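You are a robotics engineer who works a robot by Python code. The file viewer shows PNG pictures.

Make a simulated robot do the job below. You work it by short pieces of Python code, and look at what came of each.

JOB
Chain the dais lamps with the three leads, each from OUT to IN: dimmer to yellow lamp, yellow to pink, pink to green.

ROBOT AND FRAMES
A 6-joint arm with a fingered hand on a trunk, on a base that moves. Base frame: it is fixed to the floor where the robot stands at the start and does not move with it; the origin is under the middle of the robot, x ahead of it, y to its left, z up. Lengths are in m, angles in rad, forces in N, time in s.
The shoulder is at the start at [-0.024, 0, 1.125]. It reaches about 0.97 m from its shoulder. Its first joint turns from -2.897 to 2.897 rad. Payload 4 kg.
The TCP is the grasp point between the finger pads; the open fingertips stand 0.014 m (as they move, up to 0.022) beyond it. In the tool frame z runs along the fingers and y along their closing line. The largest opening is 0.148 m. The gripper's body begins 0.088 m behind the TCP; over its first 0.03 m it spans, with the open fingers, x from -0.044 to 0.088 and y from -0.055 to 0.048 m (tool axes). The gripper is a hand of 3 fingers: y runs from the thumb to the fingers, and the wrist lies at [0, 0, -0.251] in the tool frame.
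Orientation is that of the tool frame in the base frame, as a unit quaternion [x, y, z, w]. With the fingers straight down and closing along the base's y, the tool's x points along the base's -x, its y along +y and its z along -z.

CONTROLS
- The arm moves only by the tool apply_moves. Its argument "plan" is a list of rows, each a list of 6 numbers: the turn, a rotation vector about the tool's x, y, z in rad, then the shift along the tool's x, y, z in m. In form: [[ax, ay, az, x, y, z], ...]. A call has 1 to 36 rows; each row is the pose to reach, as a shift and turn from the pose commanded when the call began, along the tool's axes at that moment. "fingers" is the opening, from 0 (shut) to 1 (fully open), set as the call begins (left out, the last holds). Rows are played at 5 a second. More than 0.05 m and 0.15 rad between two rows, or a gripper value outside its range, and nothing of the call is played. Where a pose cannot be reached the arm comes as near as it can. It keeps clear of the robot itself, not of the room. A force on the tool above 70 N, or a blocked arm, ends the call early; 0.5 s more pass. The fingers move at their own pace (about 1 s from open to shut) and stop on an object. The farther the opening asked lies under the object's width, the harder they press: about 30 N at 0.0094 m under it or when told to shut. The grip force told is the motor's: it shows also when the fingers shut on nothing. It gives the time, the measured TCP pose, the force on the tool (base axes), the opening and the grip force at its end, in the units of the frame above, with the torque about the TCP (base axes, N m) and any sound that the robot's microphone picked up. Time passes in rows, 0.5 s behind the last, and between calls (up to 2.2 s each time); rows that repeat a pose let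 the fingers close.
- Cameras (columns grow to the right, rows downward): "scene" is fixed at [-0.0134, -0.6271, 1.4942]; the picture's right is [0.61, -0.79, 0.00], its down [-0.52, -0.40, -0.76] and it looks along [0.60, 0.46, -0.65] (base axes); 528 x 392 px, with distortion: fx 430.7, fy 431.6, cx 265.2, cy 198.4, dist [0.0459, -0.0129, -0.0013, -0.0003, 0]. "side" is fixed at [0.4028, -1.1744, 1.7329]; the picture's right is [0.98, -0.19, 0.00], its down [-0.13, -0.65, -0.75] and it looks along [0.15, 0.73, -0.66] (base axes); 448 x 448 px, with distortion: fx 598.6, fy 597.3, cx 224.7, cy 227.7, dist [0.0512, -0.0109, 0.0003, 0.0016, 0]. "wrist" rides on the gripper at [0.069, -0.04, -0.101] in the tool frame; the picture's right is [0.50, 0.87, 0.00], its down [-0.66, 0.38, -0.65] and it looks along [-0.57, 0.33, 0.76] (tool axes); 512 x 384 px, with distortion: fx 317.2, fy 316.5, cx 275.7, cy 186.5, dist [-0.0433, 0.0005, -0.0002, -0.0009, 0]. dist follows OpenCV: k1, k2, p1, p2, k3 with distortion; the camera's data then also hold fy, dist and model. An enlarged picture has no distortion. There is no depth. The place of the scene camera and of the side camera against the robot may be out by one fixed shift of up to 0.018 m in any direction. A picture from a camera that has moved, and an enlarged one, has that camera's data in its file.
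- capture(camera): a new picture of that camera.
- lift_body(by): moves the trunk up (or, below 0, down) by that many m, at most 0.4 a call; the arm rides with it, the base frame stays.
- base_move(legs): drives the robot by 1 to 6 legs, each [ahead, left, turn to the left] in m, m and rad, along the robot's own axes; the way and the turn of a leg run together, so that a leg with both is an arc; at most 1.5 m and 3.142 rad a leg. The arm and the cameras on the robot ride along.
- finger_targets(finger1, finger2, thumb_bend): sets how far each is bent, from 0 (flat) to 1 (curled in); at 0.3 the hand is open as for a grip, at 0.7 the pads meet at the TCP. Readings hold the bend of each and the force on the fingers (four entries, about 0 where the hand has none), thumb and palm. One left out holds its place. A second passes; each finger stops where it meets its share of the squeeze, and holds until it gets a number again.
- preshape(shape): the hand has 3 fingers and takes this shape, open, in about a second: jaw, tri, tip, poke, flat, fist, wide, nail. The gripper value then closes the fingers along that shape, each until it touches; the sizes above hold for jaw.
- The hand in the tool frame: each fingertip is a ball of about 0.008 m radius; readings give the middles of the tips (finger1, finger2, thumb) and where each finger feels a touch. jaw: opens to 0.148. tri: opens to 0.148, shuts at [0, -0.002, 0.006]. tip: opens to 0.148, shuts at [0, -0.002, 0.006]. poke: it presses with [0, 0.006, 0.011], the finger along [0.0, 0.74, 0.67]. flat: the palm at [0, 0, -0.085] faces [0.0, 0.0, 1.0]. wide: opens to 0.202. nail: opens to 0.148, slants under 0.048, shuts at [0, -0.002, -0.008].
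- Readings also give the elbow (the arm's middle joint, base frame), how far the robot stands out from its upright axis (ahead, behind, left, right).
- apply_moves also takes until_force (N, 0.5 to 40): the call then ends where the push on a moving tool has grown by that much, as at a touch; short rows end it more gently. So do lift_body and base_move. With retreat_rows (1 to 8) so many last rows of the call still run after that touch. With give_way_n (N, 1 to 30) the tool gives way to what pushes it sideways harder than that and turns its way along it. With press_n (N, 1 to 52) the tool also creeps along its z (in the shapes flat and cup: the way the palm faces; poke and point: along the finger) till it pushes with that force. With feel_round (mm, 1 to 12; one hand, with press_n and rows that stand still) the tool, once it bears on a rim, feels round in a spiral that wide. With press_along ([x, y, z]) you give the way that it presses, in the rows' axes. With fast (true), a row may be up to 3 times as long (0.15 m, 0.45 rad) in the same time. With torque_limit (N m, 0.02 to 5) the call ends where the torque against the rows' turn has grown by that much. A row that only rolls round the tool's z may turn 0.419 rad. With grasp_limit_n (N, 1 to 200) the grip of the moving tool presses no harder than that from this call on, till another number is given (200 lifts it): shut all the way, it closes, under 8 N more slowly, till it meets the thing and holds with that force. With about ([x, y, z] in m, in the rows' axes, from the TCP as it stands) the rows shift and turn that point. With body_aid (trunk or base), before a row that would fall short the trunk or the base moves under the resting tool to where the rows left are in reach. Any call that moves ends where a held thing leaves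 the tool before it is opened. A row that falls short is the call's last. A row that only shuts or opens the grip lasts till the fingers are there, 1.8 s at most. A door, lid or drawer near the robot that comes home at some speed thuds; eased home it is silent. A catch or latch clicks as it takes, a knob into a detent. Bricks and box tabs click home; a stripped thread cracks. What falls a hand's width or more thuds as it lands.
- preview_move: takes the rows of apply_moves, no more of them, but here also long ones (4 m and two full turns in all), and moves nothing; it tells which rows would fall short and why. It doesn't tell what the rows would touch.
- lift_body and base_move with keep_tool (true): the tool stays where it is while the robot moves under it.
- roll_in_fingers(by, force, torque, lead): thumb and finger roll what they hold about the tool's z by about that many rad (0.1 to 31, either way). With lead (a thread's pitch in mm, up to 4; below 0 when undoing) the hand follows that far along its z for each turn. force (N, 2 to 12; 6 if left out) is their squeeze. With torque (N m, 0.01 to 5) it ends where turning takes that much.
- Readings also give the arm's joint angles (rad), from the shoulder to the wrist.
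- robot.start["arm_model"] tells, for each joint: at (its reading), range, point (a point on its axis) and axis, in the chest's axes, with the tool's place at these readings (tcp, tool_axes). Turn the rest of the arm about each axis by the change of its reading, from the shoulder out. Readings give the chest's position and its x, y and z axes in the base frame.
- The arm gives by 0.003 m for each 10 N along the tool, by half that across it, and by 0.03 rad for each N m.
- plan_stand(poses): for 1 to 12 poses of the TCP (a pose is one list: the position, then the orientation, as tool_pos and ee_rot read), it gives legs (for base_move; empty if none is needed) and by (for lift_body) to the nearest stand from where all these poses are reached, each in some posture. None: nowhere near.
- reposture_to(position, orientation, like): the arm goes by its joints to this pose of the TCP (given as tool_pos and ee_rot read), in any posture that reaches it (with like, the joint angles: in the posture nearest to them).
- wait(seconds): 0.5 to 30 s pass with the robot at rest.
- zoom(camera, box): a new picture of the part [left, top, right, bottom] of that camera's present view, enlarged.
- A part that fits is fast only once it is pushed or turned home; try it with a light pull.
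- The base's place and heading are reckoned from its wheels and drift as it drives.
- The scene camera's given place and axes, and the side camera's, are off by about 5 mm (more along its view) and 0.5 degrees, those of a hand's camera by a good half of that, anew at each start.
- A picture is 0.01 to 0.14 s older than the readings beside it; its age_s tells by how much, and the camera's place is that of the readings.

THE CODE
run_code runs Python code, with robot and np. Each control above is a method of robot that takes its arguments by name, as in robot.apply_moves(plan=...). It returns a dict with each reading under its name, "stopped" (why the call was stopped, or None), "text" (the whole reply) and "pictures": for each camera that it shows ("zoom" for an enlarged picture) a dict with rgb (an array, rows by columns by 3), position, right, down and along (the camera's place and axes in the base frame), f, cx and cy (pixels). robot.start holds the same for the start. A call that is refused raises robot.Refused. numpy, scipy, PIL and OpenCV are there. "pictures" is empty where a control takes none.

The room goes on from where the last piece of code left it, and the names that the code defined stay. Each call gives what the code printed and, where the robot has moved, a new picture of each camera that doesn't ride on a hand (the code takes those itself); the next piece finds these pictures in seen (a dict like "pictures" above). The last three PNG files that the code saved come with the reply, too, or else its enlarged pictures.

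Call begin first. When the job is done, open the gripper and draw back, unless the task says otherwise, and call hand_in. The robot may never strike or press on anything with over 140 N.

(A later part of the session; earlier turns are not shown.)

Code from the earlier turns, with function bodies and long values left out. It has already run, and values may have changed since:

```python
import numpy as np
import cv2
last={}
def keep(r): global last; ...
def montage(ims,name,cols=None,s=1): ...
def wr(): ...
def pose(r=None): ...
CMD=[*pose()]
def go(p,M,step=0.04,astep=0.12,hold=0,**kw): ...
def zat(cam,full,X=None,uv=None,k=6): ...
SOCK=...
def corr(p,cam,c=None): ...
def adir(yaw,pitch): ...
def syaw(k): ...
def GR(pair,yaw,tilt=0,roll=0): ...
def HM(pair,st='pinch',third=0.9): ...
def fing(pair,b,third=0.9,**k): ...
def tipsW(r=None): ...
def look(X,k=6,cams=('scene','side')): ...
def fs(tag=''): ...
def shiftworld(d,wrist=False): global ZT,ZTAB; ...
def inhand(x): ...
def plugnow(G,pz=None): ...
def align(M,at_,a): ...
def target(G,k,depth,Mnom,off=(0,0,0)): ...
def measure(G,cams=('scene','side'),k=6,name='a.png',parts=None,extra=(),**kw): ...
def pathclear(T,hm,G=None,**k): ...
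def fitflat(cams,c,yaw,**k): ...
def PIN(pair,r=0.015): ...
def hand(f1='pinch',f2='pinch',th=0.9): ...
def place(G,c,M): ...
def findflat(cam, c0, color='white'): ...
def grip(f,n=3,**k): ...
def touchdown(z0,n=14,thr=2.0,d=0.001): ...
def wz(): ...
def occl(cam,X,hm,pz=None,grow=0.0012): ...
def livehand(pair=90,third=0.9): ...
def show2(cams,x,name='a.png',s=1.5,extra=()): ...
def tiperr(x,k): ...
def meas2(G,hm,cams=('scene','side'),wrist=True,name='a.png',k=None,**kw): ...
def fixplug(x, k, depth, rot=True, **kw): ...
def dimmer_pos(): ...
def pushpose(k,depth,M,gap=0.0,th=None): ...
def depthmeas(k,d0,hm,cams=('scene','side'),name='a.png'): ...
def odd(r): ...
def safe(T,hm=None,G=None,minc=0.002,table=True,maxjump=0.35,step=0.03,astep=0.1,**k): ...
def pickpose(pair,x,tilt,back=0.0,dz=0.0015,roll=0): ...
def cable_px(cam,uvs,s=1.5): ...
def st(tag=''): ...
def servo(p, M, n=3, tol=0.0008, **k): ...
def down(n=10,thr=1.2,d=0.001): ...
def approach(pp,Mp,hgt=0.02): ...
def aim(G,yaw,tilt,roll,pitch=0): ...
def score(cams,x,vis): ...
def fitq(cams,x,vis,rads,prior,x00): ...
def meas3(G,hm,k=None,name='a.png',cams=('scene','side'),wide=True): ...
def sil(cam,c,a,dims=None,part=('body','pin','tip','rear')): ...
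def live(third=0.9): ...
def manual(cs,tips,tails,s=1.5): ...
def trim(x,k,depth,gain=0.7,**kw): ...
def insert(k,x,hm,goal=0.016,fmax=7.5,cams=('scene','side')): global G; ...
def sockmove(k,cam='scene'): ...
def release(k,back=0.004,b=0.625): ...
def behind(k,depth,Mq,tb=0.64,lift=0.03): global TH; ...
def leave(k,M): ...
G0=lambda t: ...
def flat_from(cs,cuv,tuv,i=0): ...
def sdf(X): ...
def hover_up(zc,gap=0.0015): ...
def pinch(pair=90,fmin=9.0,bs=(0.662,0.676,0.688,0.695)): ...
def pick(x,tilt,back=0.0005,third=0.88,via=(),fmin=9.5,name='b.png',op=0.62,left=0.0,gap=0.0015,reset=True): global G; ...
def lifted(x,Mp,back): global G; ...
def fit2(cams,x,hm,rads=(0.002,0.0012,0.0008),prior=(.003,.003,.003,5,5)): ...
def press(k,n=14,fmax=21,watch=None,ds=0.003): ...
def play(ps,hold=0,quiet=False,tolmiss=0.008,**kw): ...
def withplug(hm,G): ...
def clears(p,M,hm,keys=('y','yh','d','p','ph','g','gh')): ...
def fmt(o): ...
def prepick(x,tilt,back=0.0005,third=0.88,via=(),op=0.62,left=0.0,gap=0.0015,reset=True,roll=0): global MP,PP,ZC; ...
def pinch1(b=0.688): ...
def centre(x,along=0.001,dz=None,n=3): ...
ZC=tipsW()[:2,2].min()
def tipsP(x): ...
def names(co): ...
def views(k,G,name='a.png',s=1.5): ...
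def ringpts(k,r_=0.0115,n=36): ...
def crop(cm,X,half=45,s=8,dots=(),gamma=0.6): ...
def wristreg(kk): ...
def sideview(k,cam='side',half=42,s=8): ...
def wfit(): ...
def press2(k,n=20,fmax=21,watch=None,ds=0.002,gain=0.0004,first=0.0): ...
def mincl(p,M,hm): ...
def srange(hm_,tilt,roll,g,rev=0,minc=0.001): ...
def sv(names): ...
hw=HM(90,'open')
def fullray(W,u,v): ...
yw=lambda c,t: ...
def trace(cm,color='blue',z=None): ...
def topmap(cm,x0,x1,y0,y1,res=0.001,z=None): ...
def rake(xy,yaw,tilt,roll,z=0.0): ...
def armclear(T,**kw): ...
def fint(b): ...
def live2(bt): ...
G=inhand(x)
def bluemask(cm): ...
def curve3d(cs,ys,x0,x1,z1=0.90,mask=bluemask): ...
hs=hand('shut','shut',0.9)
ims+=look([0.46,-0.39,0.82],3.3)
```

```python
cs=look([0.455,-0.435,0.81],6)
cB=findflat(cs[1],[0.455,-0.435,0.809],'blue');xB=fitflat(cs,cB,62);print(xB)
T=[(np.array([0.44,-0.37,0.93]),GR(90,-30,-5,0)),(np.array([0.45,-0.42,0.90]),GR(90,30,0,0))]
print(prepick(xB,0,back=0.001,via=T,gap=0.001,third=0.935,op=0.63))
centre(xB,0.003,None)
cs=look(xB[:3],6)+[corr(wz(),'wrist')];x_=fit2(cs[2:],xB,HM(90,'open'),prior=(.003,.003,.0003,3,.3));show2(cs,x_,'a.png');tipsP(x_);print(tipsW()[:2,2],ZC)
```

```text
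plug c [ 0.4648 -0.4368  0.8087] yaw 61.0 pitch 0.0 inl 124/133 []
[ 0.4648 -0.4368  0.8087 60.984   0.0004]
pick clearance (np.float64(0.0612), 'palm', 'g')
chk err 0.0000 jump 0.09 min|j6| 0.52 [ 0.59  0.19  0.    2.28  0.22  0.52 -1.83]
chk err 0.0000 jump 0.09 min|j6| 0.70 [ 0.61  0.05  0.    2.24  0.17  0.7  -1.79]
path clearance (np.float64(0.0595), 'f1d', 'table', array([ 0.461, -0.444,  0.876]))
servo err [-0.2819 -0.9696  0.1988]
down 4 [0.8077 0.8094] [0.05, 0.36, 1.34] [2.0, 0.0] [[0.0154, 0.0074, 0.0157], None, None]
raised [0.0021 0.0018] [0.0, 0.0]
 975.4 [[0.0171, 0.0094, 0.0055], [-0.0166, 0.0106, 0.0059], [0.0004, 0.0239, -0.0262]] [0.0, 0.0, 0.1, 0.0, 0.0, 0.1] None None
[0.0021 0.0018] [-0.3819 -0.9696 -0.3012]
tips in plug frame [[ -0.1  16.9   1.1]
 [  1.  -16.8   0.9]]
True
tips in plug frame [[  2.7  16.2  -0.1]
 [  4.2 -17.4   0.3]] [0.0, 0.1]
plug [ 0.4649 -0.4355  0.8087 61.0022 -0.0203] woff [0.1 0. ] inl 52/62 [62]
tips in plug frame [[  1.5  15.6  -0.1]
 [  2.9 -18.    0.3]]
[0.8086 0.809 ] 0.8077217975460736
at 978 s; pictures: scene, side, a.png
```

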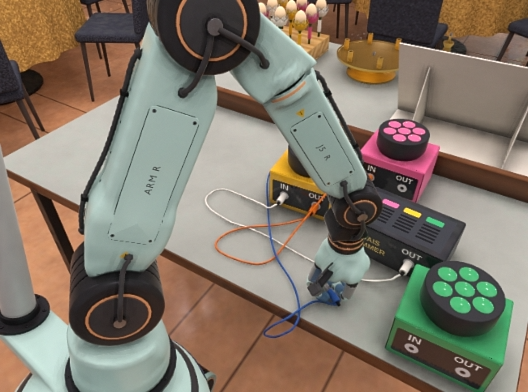

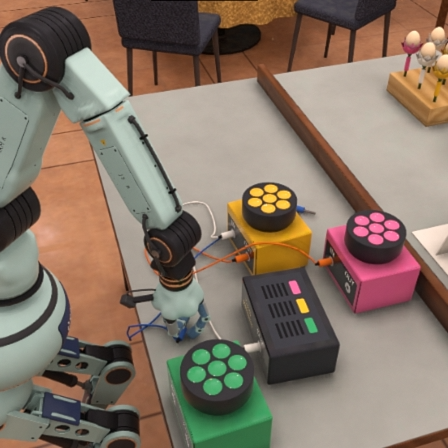

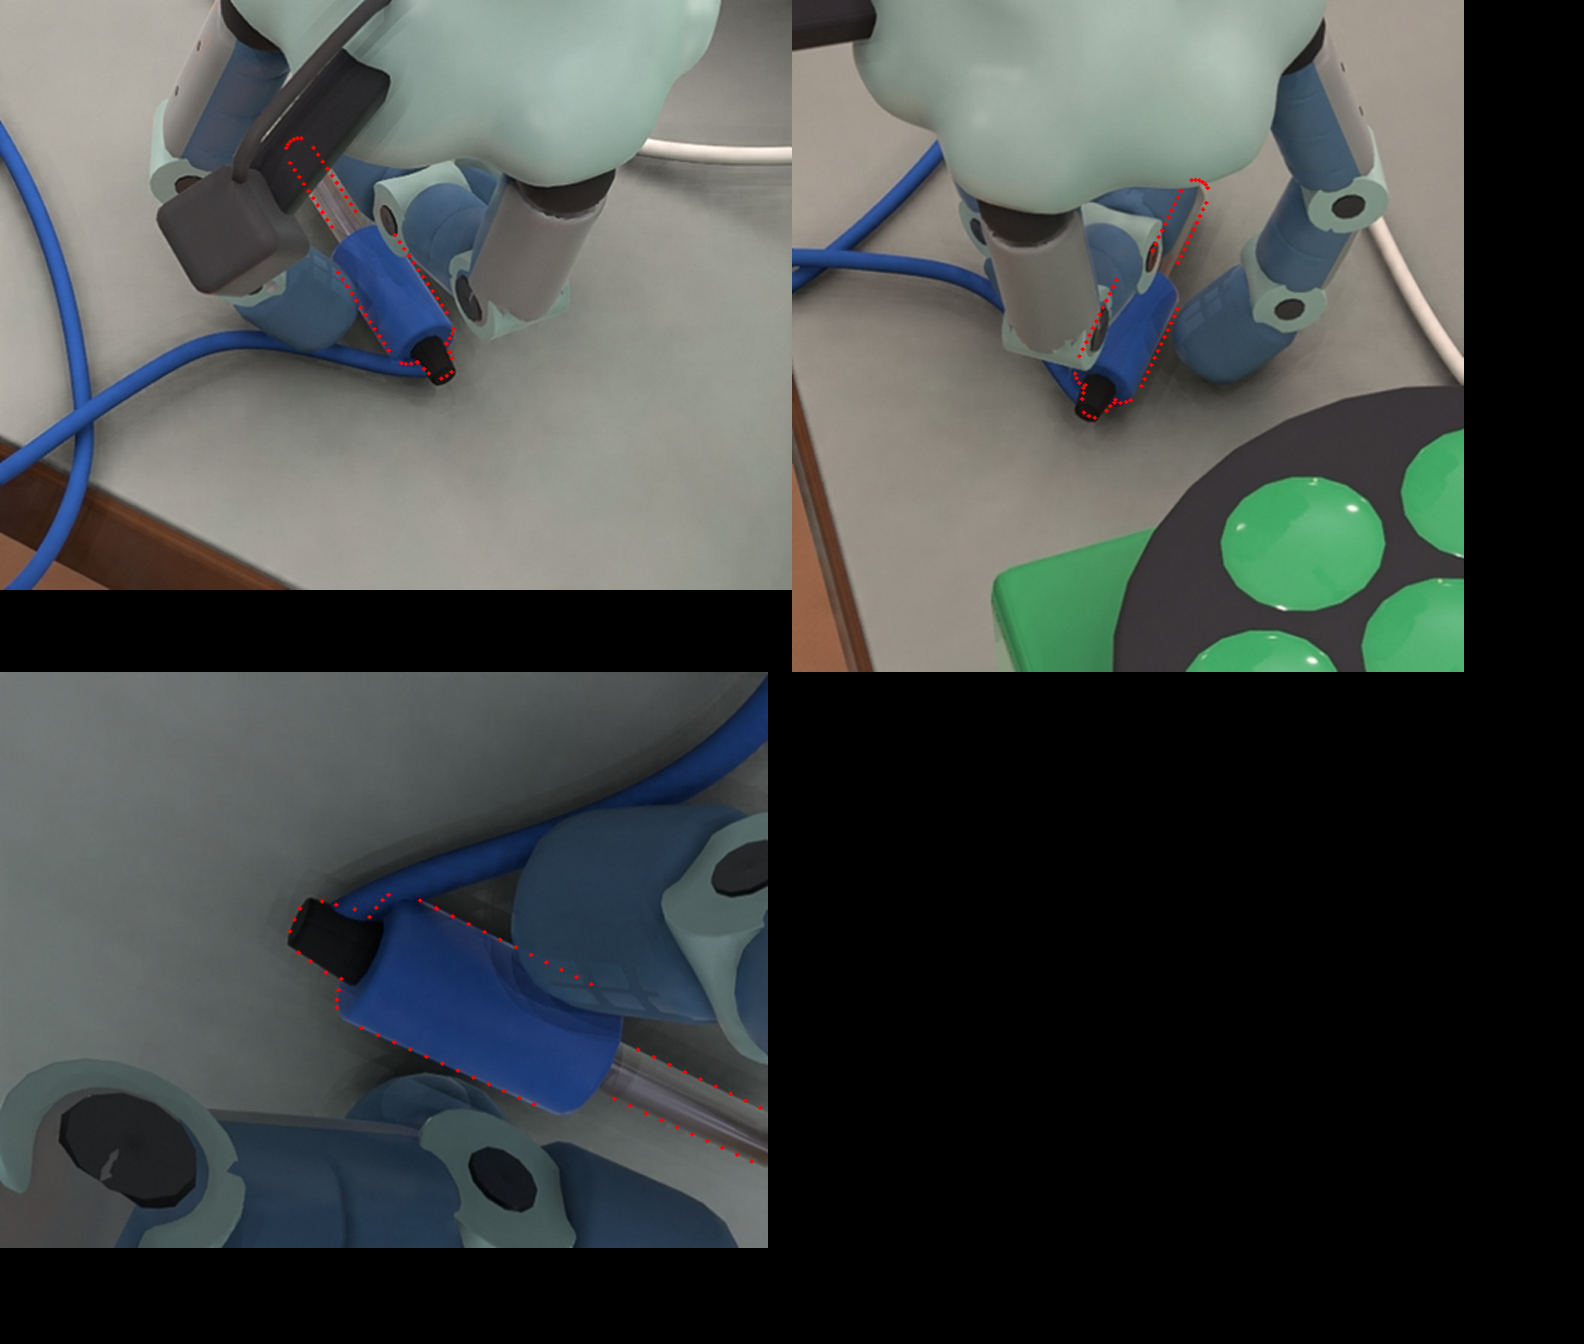

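```python
go(CMD[0]+adir(xB[3],0)*0.0015+adir(xB[3]+90,0)*0.0006+[0,0,0.0003],CMD[1],hold=4,quiet=True);st();print(tipsW()[:2,2],last['mean force'])
W0=[wz()]
if sum(last['finger forces'][:2])<0.5:
    pinch1(0.692);W0.append(wz());print(tipsW()[:2,2])
    if min(last['finger forces'][:2])>4: print(lifted(xB,MP,0.0));W0.append(wz())
montage(W0,'b.png',3)
for i in range(2):
    keep(robot.wait(seconds=1.5));st()
x,cs=meas3(G,live2(0.92),wide=True);print(inhand(x),G);tipsP(x)
```

```text
979.6 [[0.017, 0.0091, 0.0061], [-0.0166, 0.0106, 0.0059], [0.0004, 0.0239, -0.0262]] [0.0, 0.0, 0.1, 0.0, 0.0, 0.1] None None
[0.8105 0.8109] [-0.04, 0.1, 0.17]
pinch 982.1 [[0.0124, 0.0043, 0.0076], [-0.012, 0.0053, 0.0081], [0.0004, 0.0239, -0.0262]] [14.0, 13.6, 0.0, 0.0, 0.1, 0.1] [[0.0071, 0.005, 0.0095], [-0.0068, 0.0048, 0.0091], None] None
[1.33, 2.33, 5.81]
[0.8091 0.8088]
lift 983.8 [[0.0124, 0.0043, 0.0076], [-0.012, 0.0053, 0.0081], [0.0004, 0.0239, -0.0262]] [11.9, 11.9, 0.0, 0.0, 0.0, 0.0] [[0.0071, 0.0051, 0.009], [-0.0067, 0.0049, 0.0092], None] None
contact offset mm (out +) [1.4 1.1]
True
 985.3 [[0.0124, 0.0043, 0.0076], [-0.012, 0.0053, 0.0081], [0.0004, 0.0239, -0.0262]] [11.8, 11.8, 0.0, 0.0, 0.0, 0.1] [[0.0074, 0.005, 0.0091], [-0.0072, 0.0047, 0.01], None] None
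 986.8 [[0.0124, 0.0043, 0.0076], [-0.012, 0.0053, 0.0081], [0.0004, 0.0239, -0.0262]] [11.8, 11.8, 0.0, 0.1, 0.0, 0.1] [[0.0071, 0.0047, 0.0094], [-0.0072, 0.0057, 0.009], None] None
plug [ 0.4621 -0.4382  0.8174 61.735   0.6008] woff [-0.1  0. ] inl 111/132 [44, 48, 40]
(array([0.    , 0.0029, 0.0095]), array([ 0.0141,  0.9998, -0.0115])) (array([0.0002, 0.005 , 0.0091]), array([-0.0145,  0.9999,  0.0002]))
tips in plug frame [[  1.6  12.3   1.8]
 [  2.3 -12.1   1.4]]
at 987 s; pictures: scene, side, b.png, a.png
```

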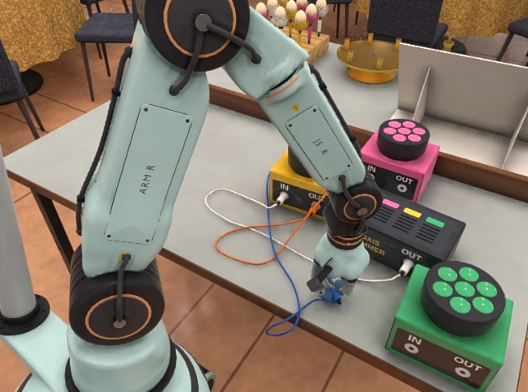

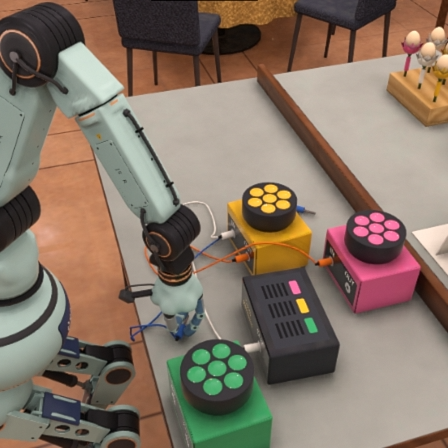

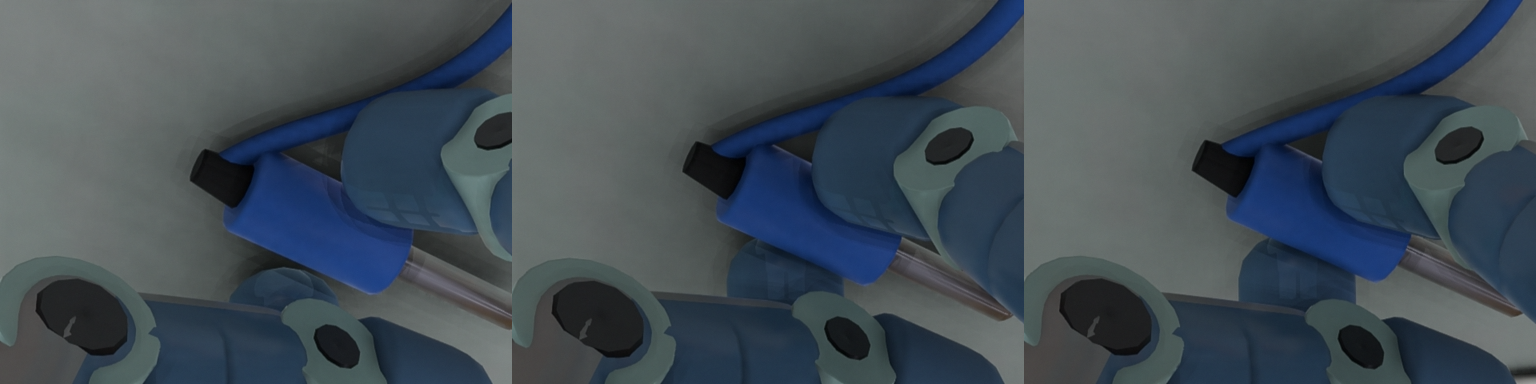

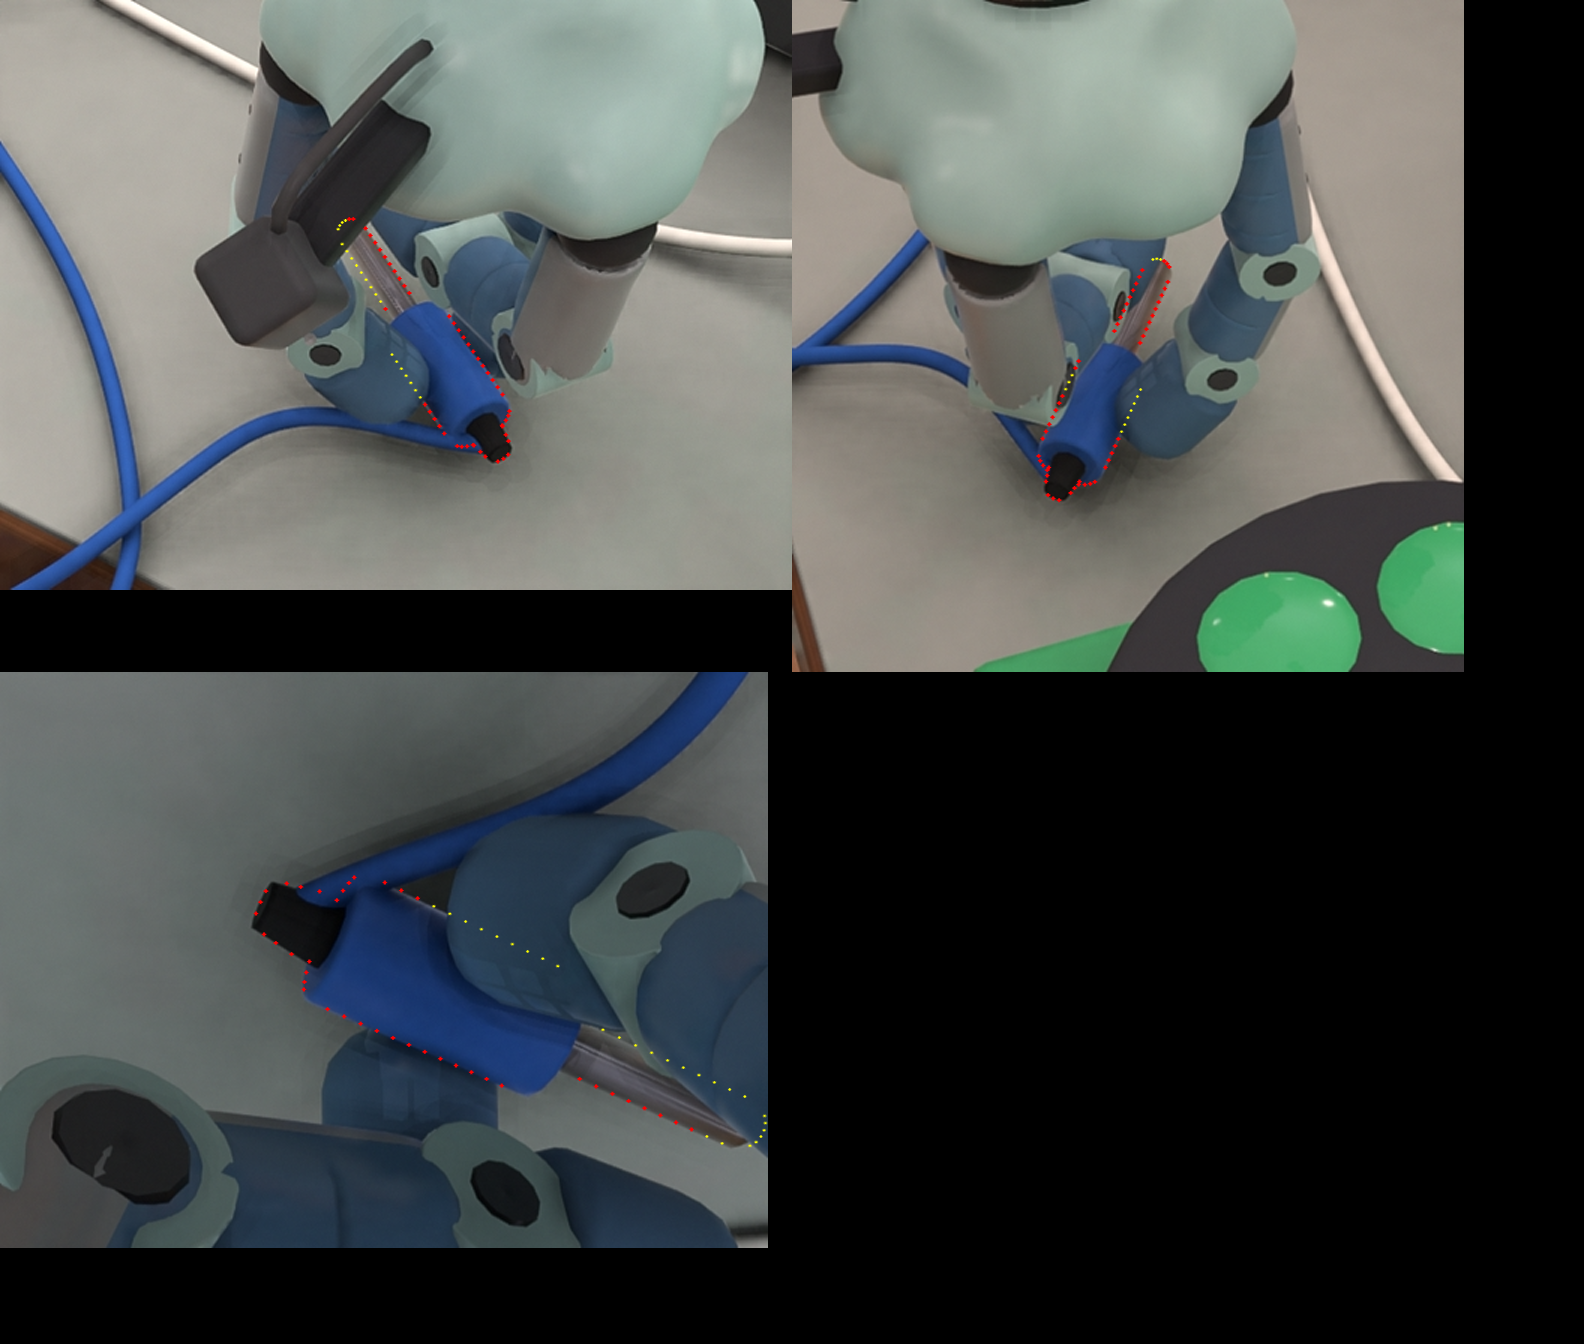

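```python
G=inhand(x);hm=live2(0.92);k='pOUT';a=adir(syaw(k),0);Mn=aim(G,syaw(k),0,1)
for d in (-0.005,-0.003,0.008,0.012,0.014): print(d,fmt(clears(*target(G,k,d,Mn),hm,keys=('y','yh','d','p','ph','o1'))))
REF=wz()['rgb'].astype(np.float32)
def slipcheck(ims=None):
    z=wz();im=z['rgb'].astype(np.float32)
    m=lambda I:cv2.GaussianBlur(((I[...,2]-I[...,0])/(I.sum(2)+30)).astype(np.float32),(0,0),1.5)
    A,B=m(REF),m(im);out=[]
    for (u,v) in ((215,205),(345,265)):
        t=A[v-22:v+22,u-22:u+22];res=cv2.matchTemplate(B[v-60:v+60,u-60:u+60],t,cv2.TM_CCOEFF_NORMED);j,i=np.unravel_index(res.argmax(),res.shape);out.append((int(i-38),int(j-38),round(float(res.max()),2)))
    print('   shift px (7/mm)',out,last['finger forces'][:2],last['fingertips'][:2],last.get('mean force'),last['stopped'])
    if ims is not None: ims.append(z)
    return not last['stopped'] and min(last['finger forces'][:2])>8
ims=[]
for T in ([place(G,[0.475,-0.425,0.84],aim(G,45,0,0)),place(G,[0.50,-0.39,0.87],aim(G,10,0,0))],[place(G,[0.545,-0.362,0.912],Mn)],[place(G,[0.62,-0.358,0.92],Mn)]):
    r=safe(T,hm,G,step=0.005,astep=0.03,hold=2,quiet=True,minc=0.006)
    if not r or not slipcheck(ims): break
montage(ims,'a.png',3)
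cs=look([0.52,-0.33,0.83],2.5);montage(cs,'b.png',2,1.5)
```

```text
-0.005 p:f1p 17.6 ph:palm 14.9 d:thp 3.8
-0.003 p:f1p 15.6 ph:palm 13.0 d:thp 4.3
0.008 p:f1p 4.6 ph:palm 2.8 d:thp 10.4
0.012 p:f1p 0.6 ph:palm -0.8 d:thp 13.5
0.014 p:f1p -1.4 ph:palm -2.6 d:thp 15.2
chk err 0.0000 jump 0.04 min|j6| 0.56 [ 0.42  0.05  0.    2.2   0.11  0.73 -0.65]
path clearance (np.float64(0.0111), 'plug', 'table', array([ 0.462, -0.439,  0.83 ]))
   shift px (7/mm) [(0, 0, 1.0), (0, 0, 1.0)] [11.6, 11.6] [[0.0115, 0.0038, 0.0081], [-0.012, 0.0053, 0.0081]] [0.07, -0.28, -0.33] None
chk err 0.0000 jump 0.02 min|j6| 0.74 [ 0.3   0.04  0.    2.05  0.05  0.87 -0.41]
path clearance (np.float64(0.0272), 'plug', 'd', array([ 0.529, -0.37 ,  0.91 ]))
   shift px (7/mm) [(0, 0, 1.0), (0, 0, 1.0)] [11.6, 11.6] [[0.0115, 0.0038, 0.0081], [-0.012, 0.0053, 0.0081]] [0.16, -0.07, -0.25] None
chk err 0.0000 jump 0.02 min|j6| 0.88 [ 0.24  0.19  0.    1.79  0.03  0.97 -0.34]
path clearance (np.float64(0.0219), 'f1d', 'y', array([ 0.617, -0.358,  0.93 ]))
   shift px (7/mm) [(-1, 1, 1.0), (0, -1, 0.99)] [11.6, 11.5] [[0.0115, 0.0038, 0.0081], [-0.012, 0.0053, 0.0081]] [0.05, -0.35, -0.08] None
at 1001 s; pictures: scene, side, a.png, b.png
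```

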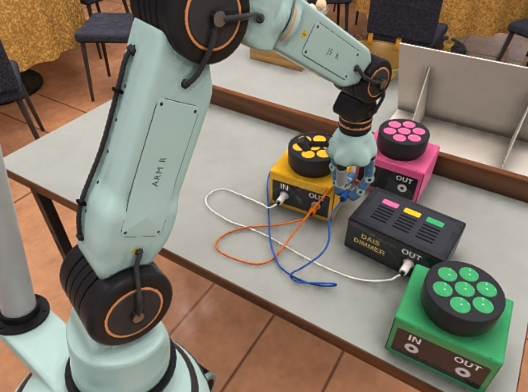

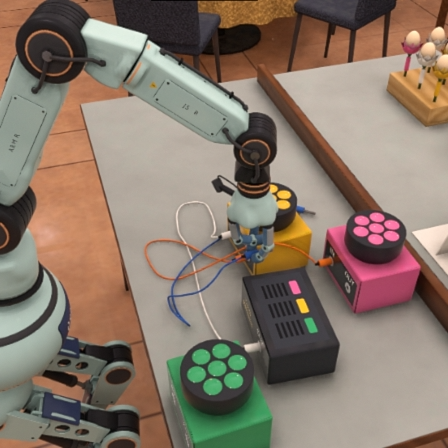

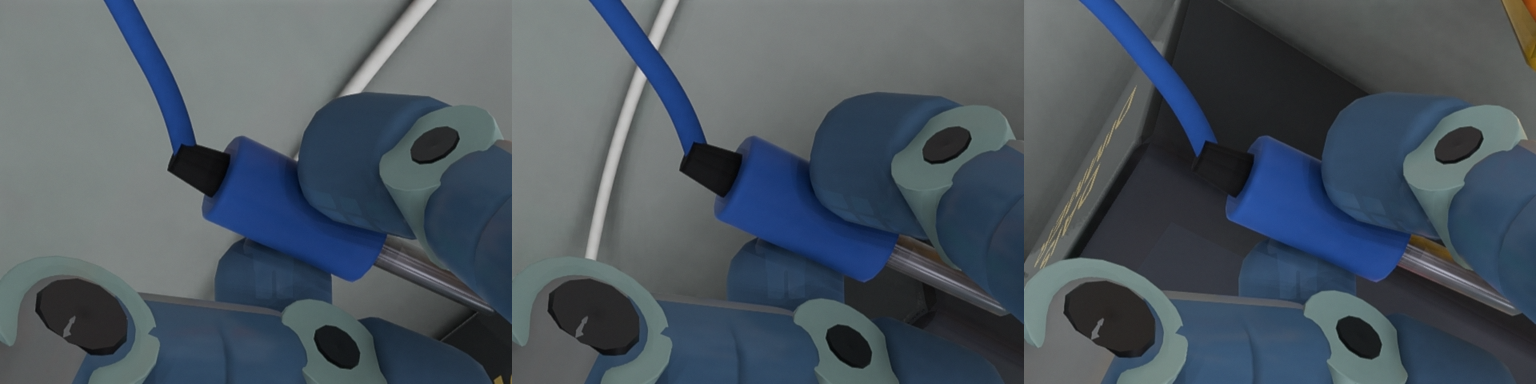

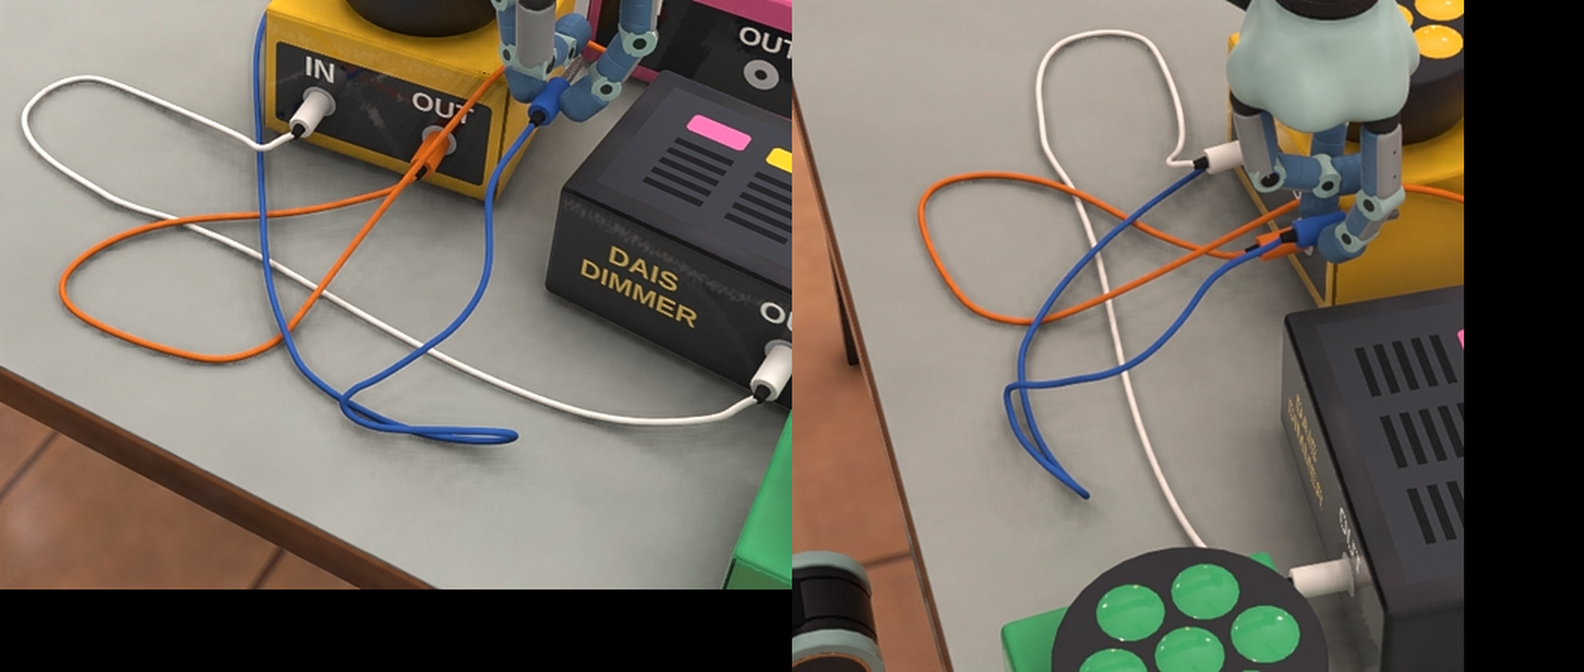

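```python
ims=[]
tg=lambda d,up,left=0:target(G,k,d,Mn,(0,left,up))
for T in ([place(G,[0.70,-0.362,0.92],Mn)],[tg(-0.009,0.07,0.04)],[tg(-0.008,0.06,0.0)],[tg(-0.007,0.04)]):
    r=safe(T,hm,G,step=0.004,astep=0.03,hold=2,quiet=True,minc=0.003,until_force=2.5)
    if not r or not slipcheck(ims): break
montage(ims,'a.png',2)
cs=look([0.74,-0.40,0.87],4.5);montage(cs,'b.png',2,1.5)
```

```text
chk err 0.0000 jump 0.02 min|j6| 0.98 [ 0.21  0.38  0.    1.48  0.02  1.1  -0.31]
path clearance (np.float64(0.0178), 'f1d', 'y', array([ 0.631, -0.359,  0.93 ]))
   shift px (7/mm) [(-1, 0, 0.98), (0, -1, 1.0)] [11.5, 11.6] [[0.0115, 0.0038, 0.0081], [-0.012, 0.0053, 0.0081]] [-0.15, -0.56, -0.6] None
chk err 0.0000 jump 0.02 min|j6| 1.11 [ 0.22  0.54  0.    1.22  0.02  1.2  -0.31]
path clearance (np.float64(0.0114), 'plug', 'p', array([ 0.748, -0.378,  0.924]))
   shift px (7/mm) [(-1, 0, 0.99), (0, -1, 1.0)] [11.5, 11.4] [[0.0115, 0.0038, 0.0081], [-0.012, 0.0053, 0.0081]] [-0.03, 0.25, -0.33] None
chk err 0.0000 jump 0.01 min|j6| 1.20 [ 0.29  0.59  0.    1.16  0.04  1.21 -0.38]
path clearance (np.float64(0.008), 'plug', 'p', array([ 0.753, -0.418,  0.914]))
   shift px (7/mm) [(0, -1, 0.99), (0, -2, 1.0)] [11.5, 11.4] [[0.0115, 0.0038, 0.0081], [-0.012, 0.0053, 0.0081]] [-0.29, -0.11, -0.79] None
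chk err 0.0000 jump 0.01 min|j6| 1.17 [ 0.28  0.61  0.    1.18  0.04  1.17 -0.38]
path clearance (np.float64(0.0044), 'plug', 'd', array([ 0.754, -0.417,  0.898]))
   shift px (7/mm) [(0, 1, 0.99), (0, -3, 0.99)] [11.4, 11.4] [[0.0115, 0.0038, 0.0081], [-0.012, 0.0053, 0.0081]] [0.11, 0.31, 0.23] None
at 1014 s; pictures: scene, side, a.png, b.png
```

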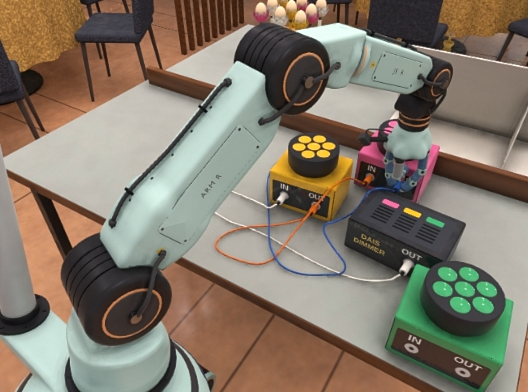

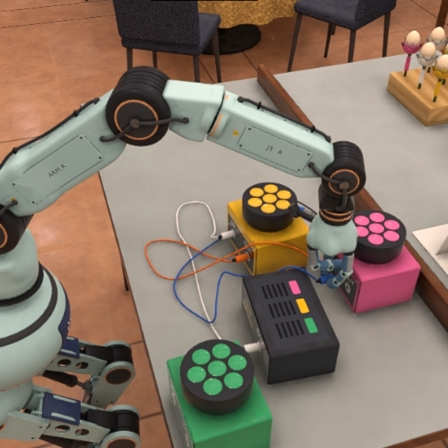

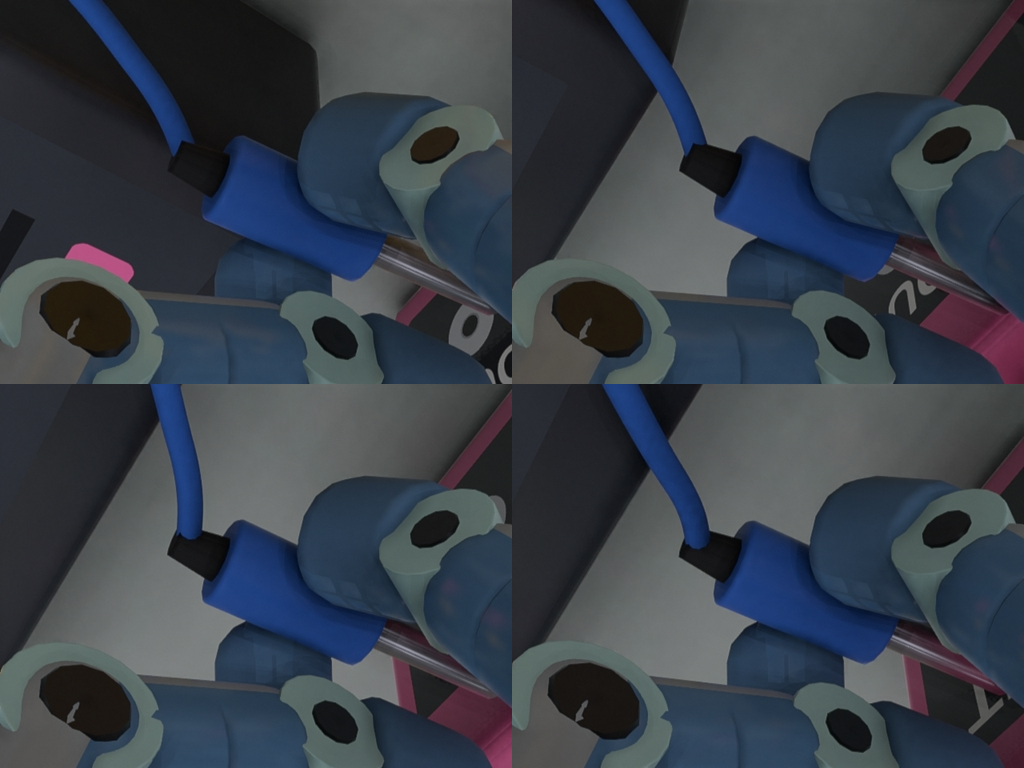

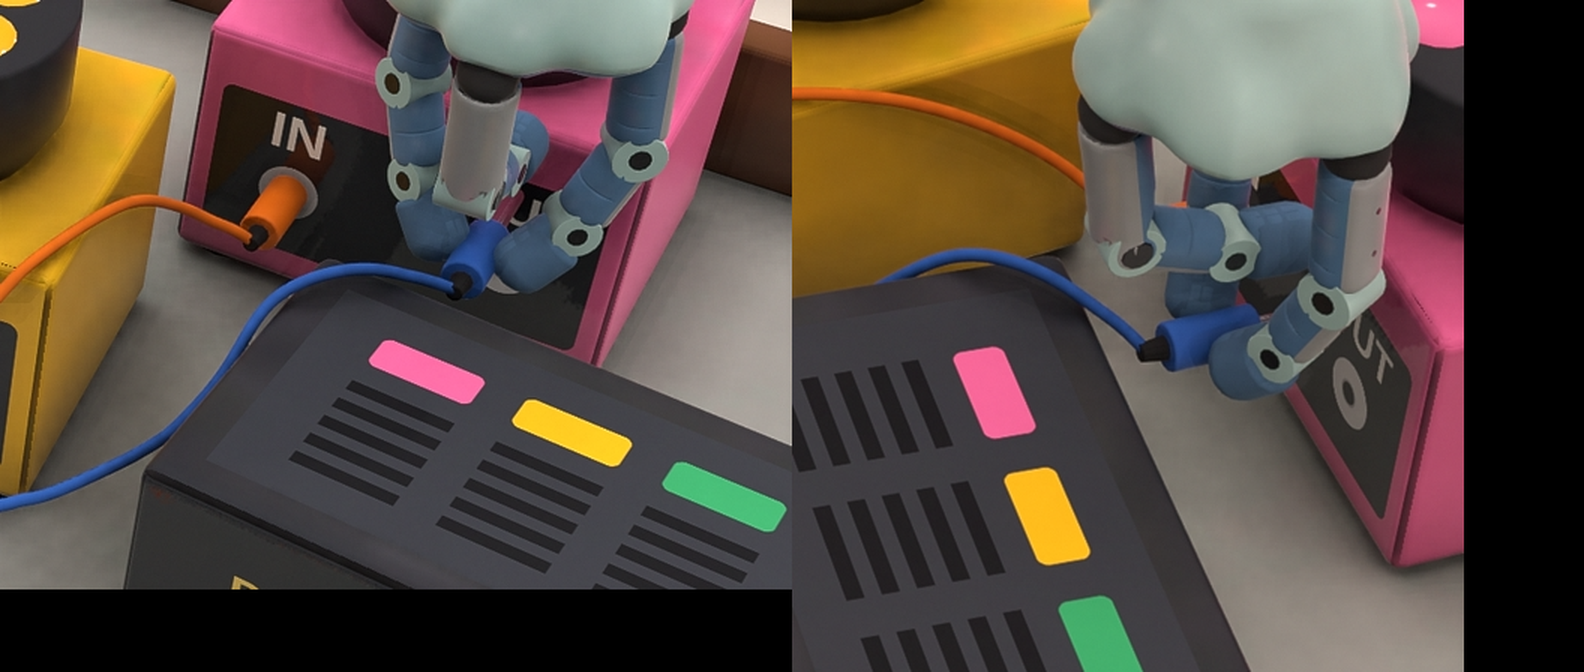

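```python
ims=[];pics=[]
for T in ([tg(-0.007,0.04,0.03)],[tg(-0.007,0.017,0.032)],[tg(-0.006,0.012,0.0)]):
    r=safe(T,hm,G,step=0.003,astep=0.03,hold=2,quiet=True,minc=0.003,until_force=2.5);pics+=look([0.74,-0.39,0.86],4.5)
    if not r or not slipcheck(ims): break
montage(ims,'a.png',3)
montage(pics[-4:],'b.png',2,1.5)
```

```text
chk err 0.0000 jump 0.01 min|j6| 1.14 [ 0.24  0.58  0.    1.24  0.03  1.14 -0.33]
path clearance (np.float64(0.0022), 'plug', 'd', array([ 0.751, -0.388,  0.894]))
NOT SAFE, not moving
Traceback (most recent call last):
  File "code156", line 5, in <module>
    montage(ims,'a.png',3)
    ~~~~~~~^^^^^^^^^^^^^^^
  File "code5", line 4, in montage
    cols=cols or len(ims);H=max(i.shape[0] for i in ims);Wd=max(i.shape[1] for i in ims)
                            ~~~^^^^^^^^^^^^^^^^^^^^^^^^^
ValueError: max() iterable argument is empty
at 1014 s; pictures: 1360_zoom.png, 1361_zoom.png
```

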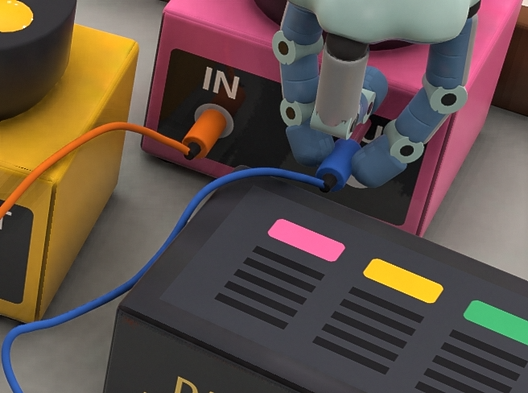

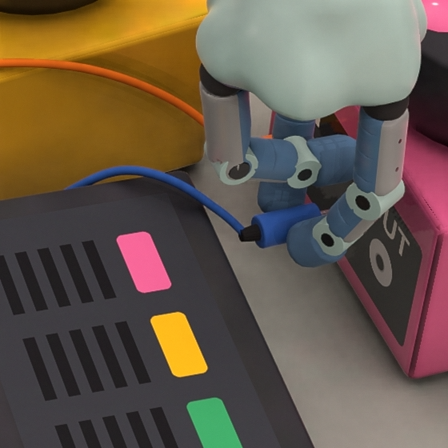

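```python
ims=[];pics=[]
for T in ([tg(-0.005,0.04,0.03)],[tg(-0.005,0.017,0.032)],[tg(-0.005,0.012,0.0)]):
    r=safe(T,hm,G,step=0.003,astep=0.03,hold=2,quiet=True,minc=0.002,until_force=2.5);pics+=look([0.74,-0.39,0.86],4.5)
    if not r or not slipcheck(ims): break
if ims: montage(ims,'a.png',3)
montage(pics[-4:],'b.png',2,1.5)
```

```text
chk err 0.0000 jump 0.01 min|j6| 1.15 [ 0.24  0.58  0.    1.23  0.03  1.15 -0.33]
path clearance (np.float64(0.0042), 'plug', 'd', array([ 0.753, -0.392,  0.894]))
   shift px (7/mm) [(-2, 3, 0.99), (1, -4, 0.99)] [11.4, 11.6] [[0.0115, 0.0038, 0.0081], [-0.012, 0.0053, 0.0081]] [-0.03, -0.25, -0.04] None
chk err 0.0000 jump 0.01 min|j6| 1.10 [ 0.23  0.61  0.    1.25  0.03  1.1  -0.32]
path clearance (np.float64(0.0041), 'plug', 'd', array([ 0.753, -0.387,  0.885]))
   shift px (7/mm) [(-2, 1, 0.99), (1, -3, 0.99)] [11.5, 11.5] [[0.0115, 0.0038, 0.0081], [-0.012, 0.0053, 0.0081]] [0.04, -0.22, 0.07] None
chk err 0.0000 jump 0.01 min|j6| 1.10 [ 0.28  0.64  0.    1.2   0.04  1.12 -0.38]
path clearance (np.float64(0.0044), 'plug', 'd', array([ 0.753, -0.39 ,  0.87 ]))
   shift px (7/mm) [(-1, 0, 0.99), (0, -3, 1.0)] [11.7, 11.5] [[0.0115, 0.0038, 0.0081], [-0.012, 0.0053, 0.0081]] [-0.14, 0.01, -0.55] None
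at 1022 s; pictures: scene, side, a.png, b.png
```

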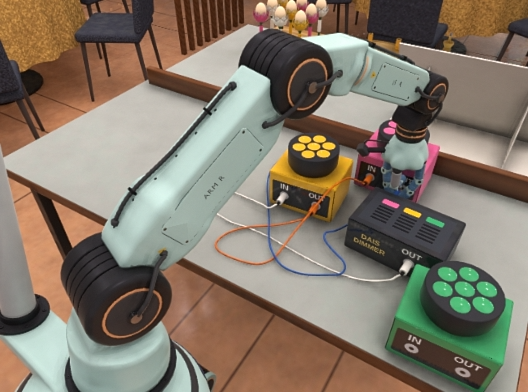

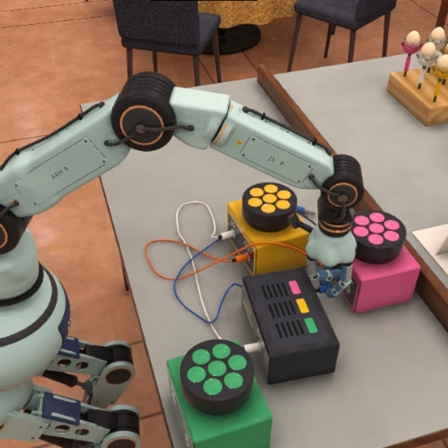

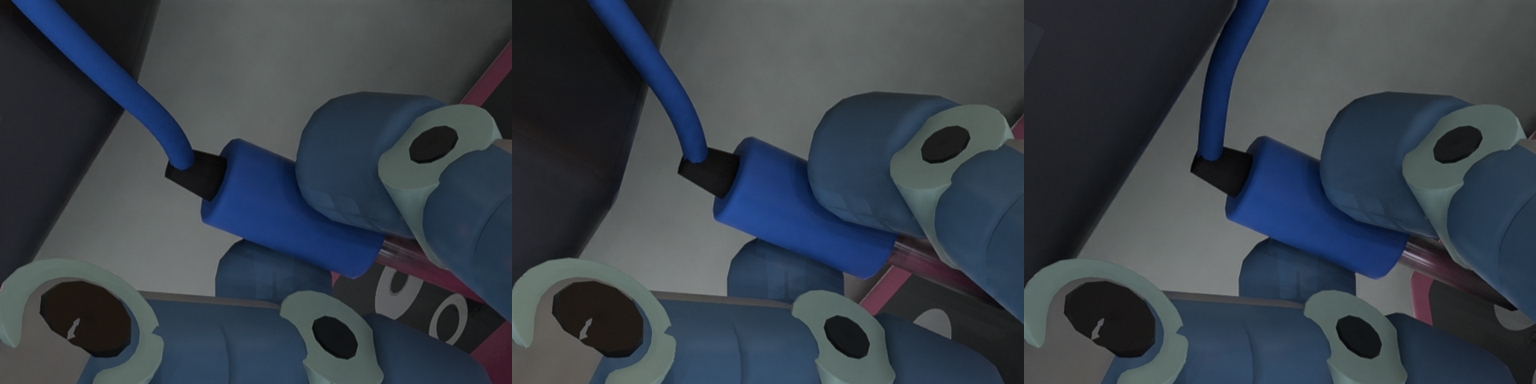

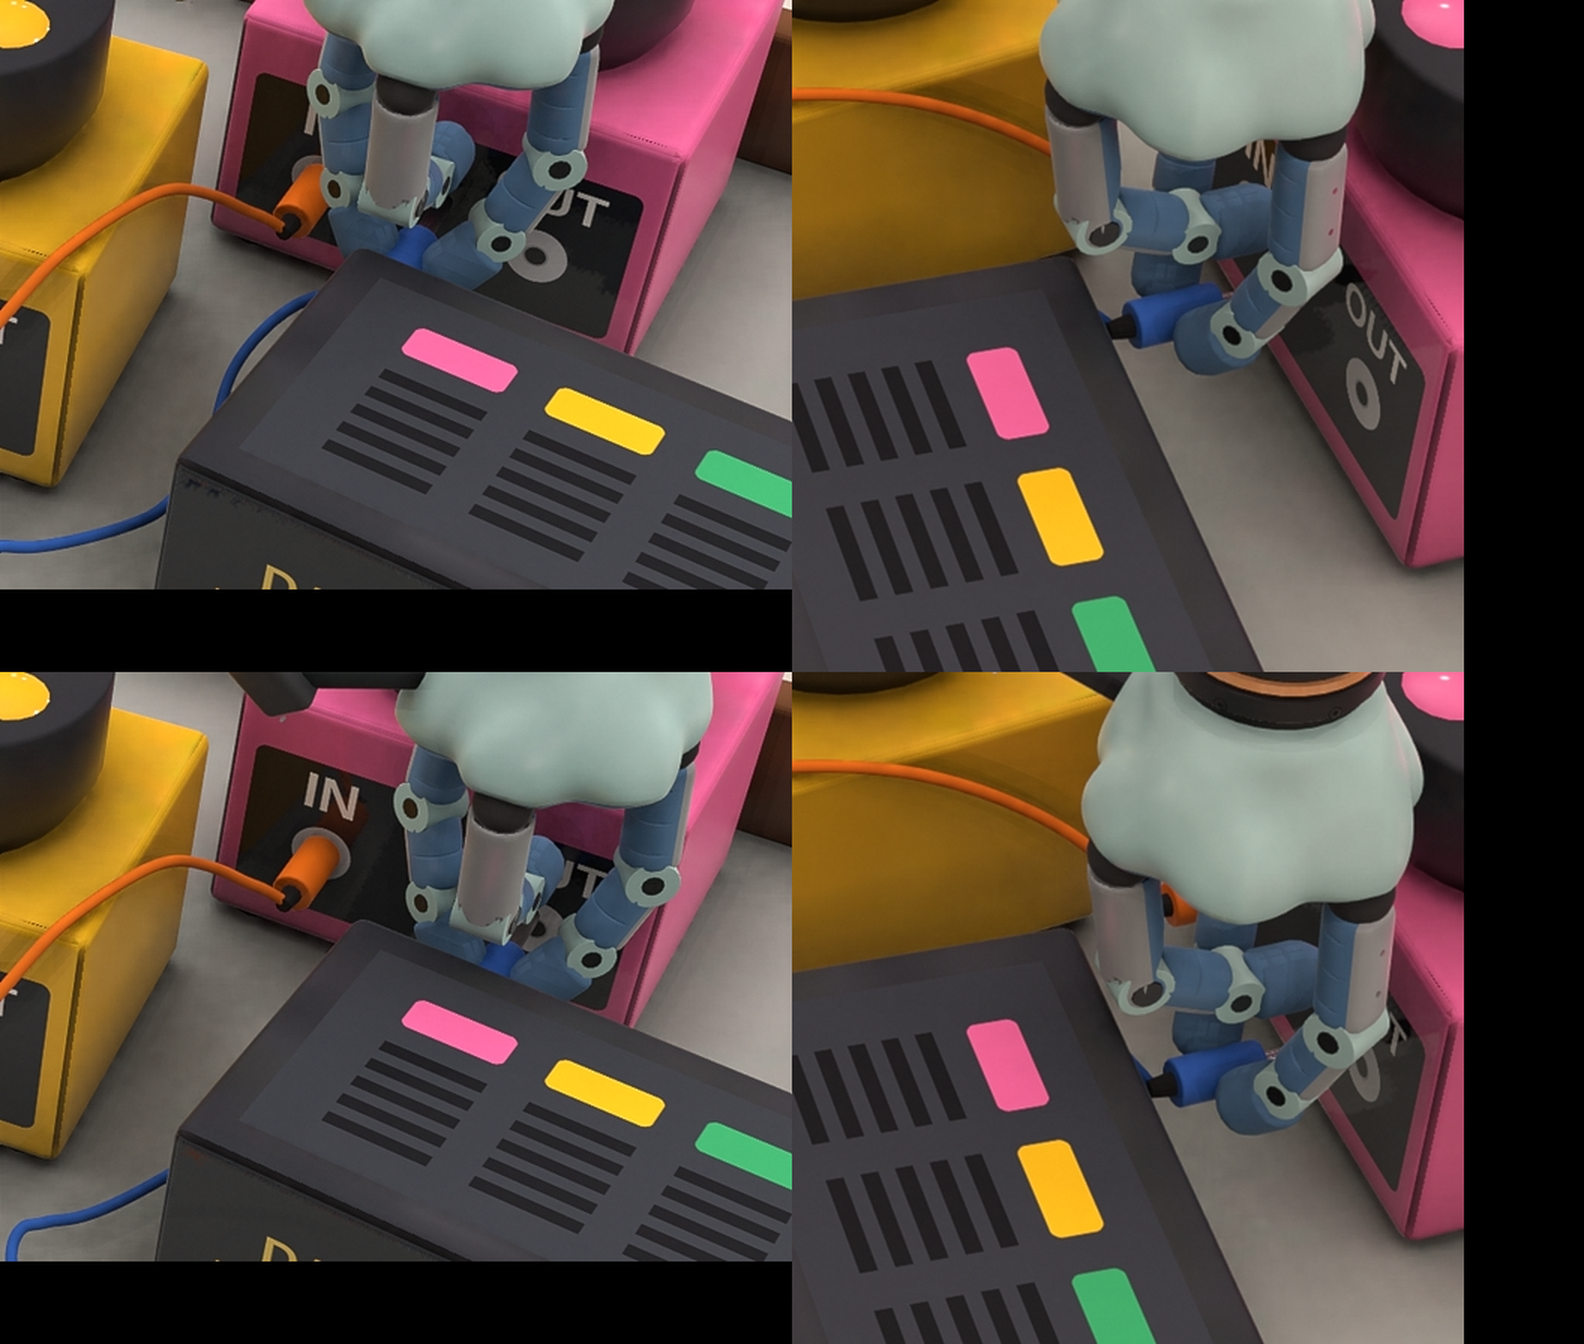

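```python
r=safe([tg(-0.004,0.0)],hm,G,step=0.003,hold=3,quiet=True,minc=0.002,until_force=2.5);slipcheck()
def occl2(cm,X):
    # hidden by a box?
    o=cm['position'];vis=np.ones(len(X),bool)
    for t_ in np.linspace(0.004,0.12,30):
        u=o-X;u/=np.linalg.norm(u,axis=1)[:,None];d=sdf(X+u*t_);vis&=(d['d']>0.001)
    return vis
_occl=occl if '_occl' not in globals() else _occl
def occl(cm,X,hm,**kw): return _occl(cm,X,hm,**kw)&occl2(cm,X)
def closeup(k,x,cs,name='a.png'):
    ims=[]
    for c in cs:
        w=np.linalg.norm(c['position']-SOCK[k])<0.4
        ims.append(crop(c,SOCK[k]-adir(syaw(k),0)*0.004,84 if w else 56,4 if w else 6,[(ringpts(k,0.0112),(0,255,0)),(SOCK[k][None],(0,255,0)),(sil(c,x[:3],adir(*x[3:5]))[0],(255,0,0))])[0])
    montage(ims,name,2)
x,cs=meas3(G,hm,k,name='b.png',wide=False);print(inhand(x),G)
zw=corr(zat('wrist',corr(wr(),'wrist'),SOCK[k],k=3),'wrist');closeup(k,x,cs[:2]+[zw])
```

```text
chk err 0.0000 jump 0.01 min|j6| 1.09 [ 0.28  0.66  0.    1.2   0.04  1.09 -0.38]
path clearance (np.float64(0.004), 'plug', 'p', array([ 0.757, -0.417,  0.854]))
STOP/short: stopped in row 5: the force on the tool changed by as much as was asked; the commanded pose now lies on the row's line, as far along as the tool got miss [0.0008 0.0018 0.0038]
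time: 1023.5
   shift px (7/mm) [(26, 6, 0.89), (11, 21, 0.98)] [8.4, 8.4] [[0.0119, 0.0095, 0.0074], [-0.013, 0.0072, 0.0075]] None stopped in row 5: the force on the tool changed by as much as was asked; the commanded pose now lies on the row's line, as far along as the tool got
plug [ 0.7651 -0.4131  0.847   4.2776 -9.0098] woff [-1.7  1.3] inl 58/75 [25, 32, 18]
tip depth/left/up mm [ 1.091   2.0196 -4.0806] dyaw -1.7 pitch -9.0
(array([0.0017, 0.0076, 0.0104]), array([-0.0167,  0.9891,  0.1462])) (array([0.    , 0.0029, 0.0095]), array([ 0.0141,  0.9998, -0.0115]))
at 1024 s; pictures: scene, side, b.png, a.png
```

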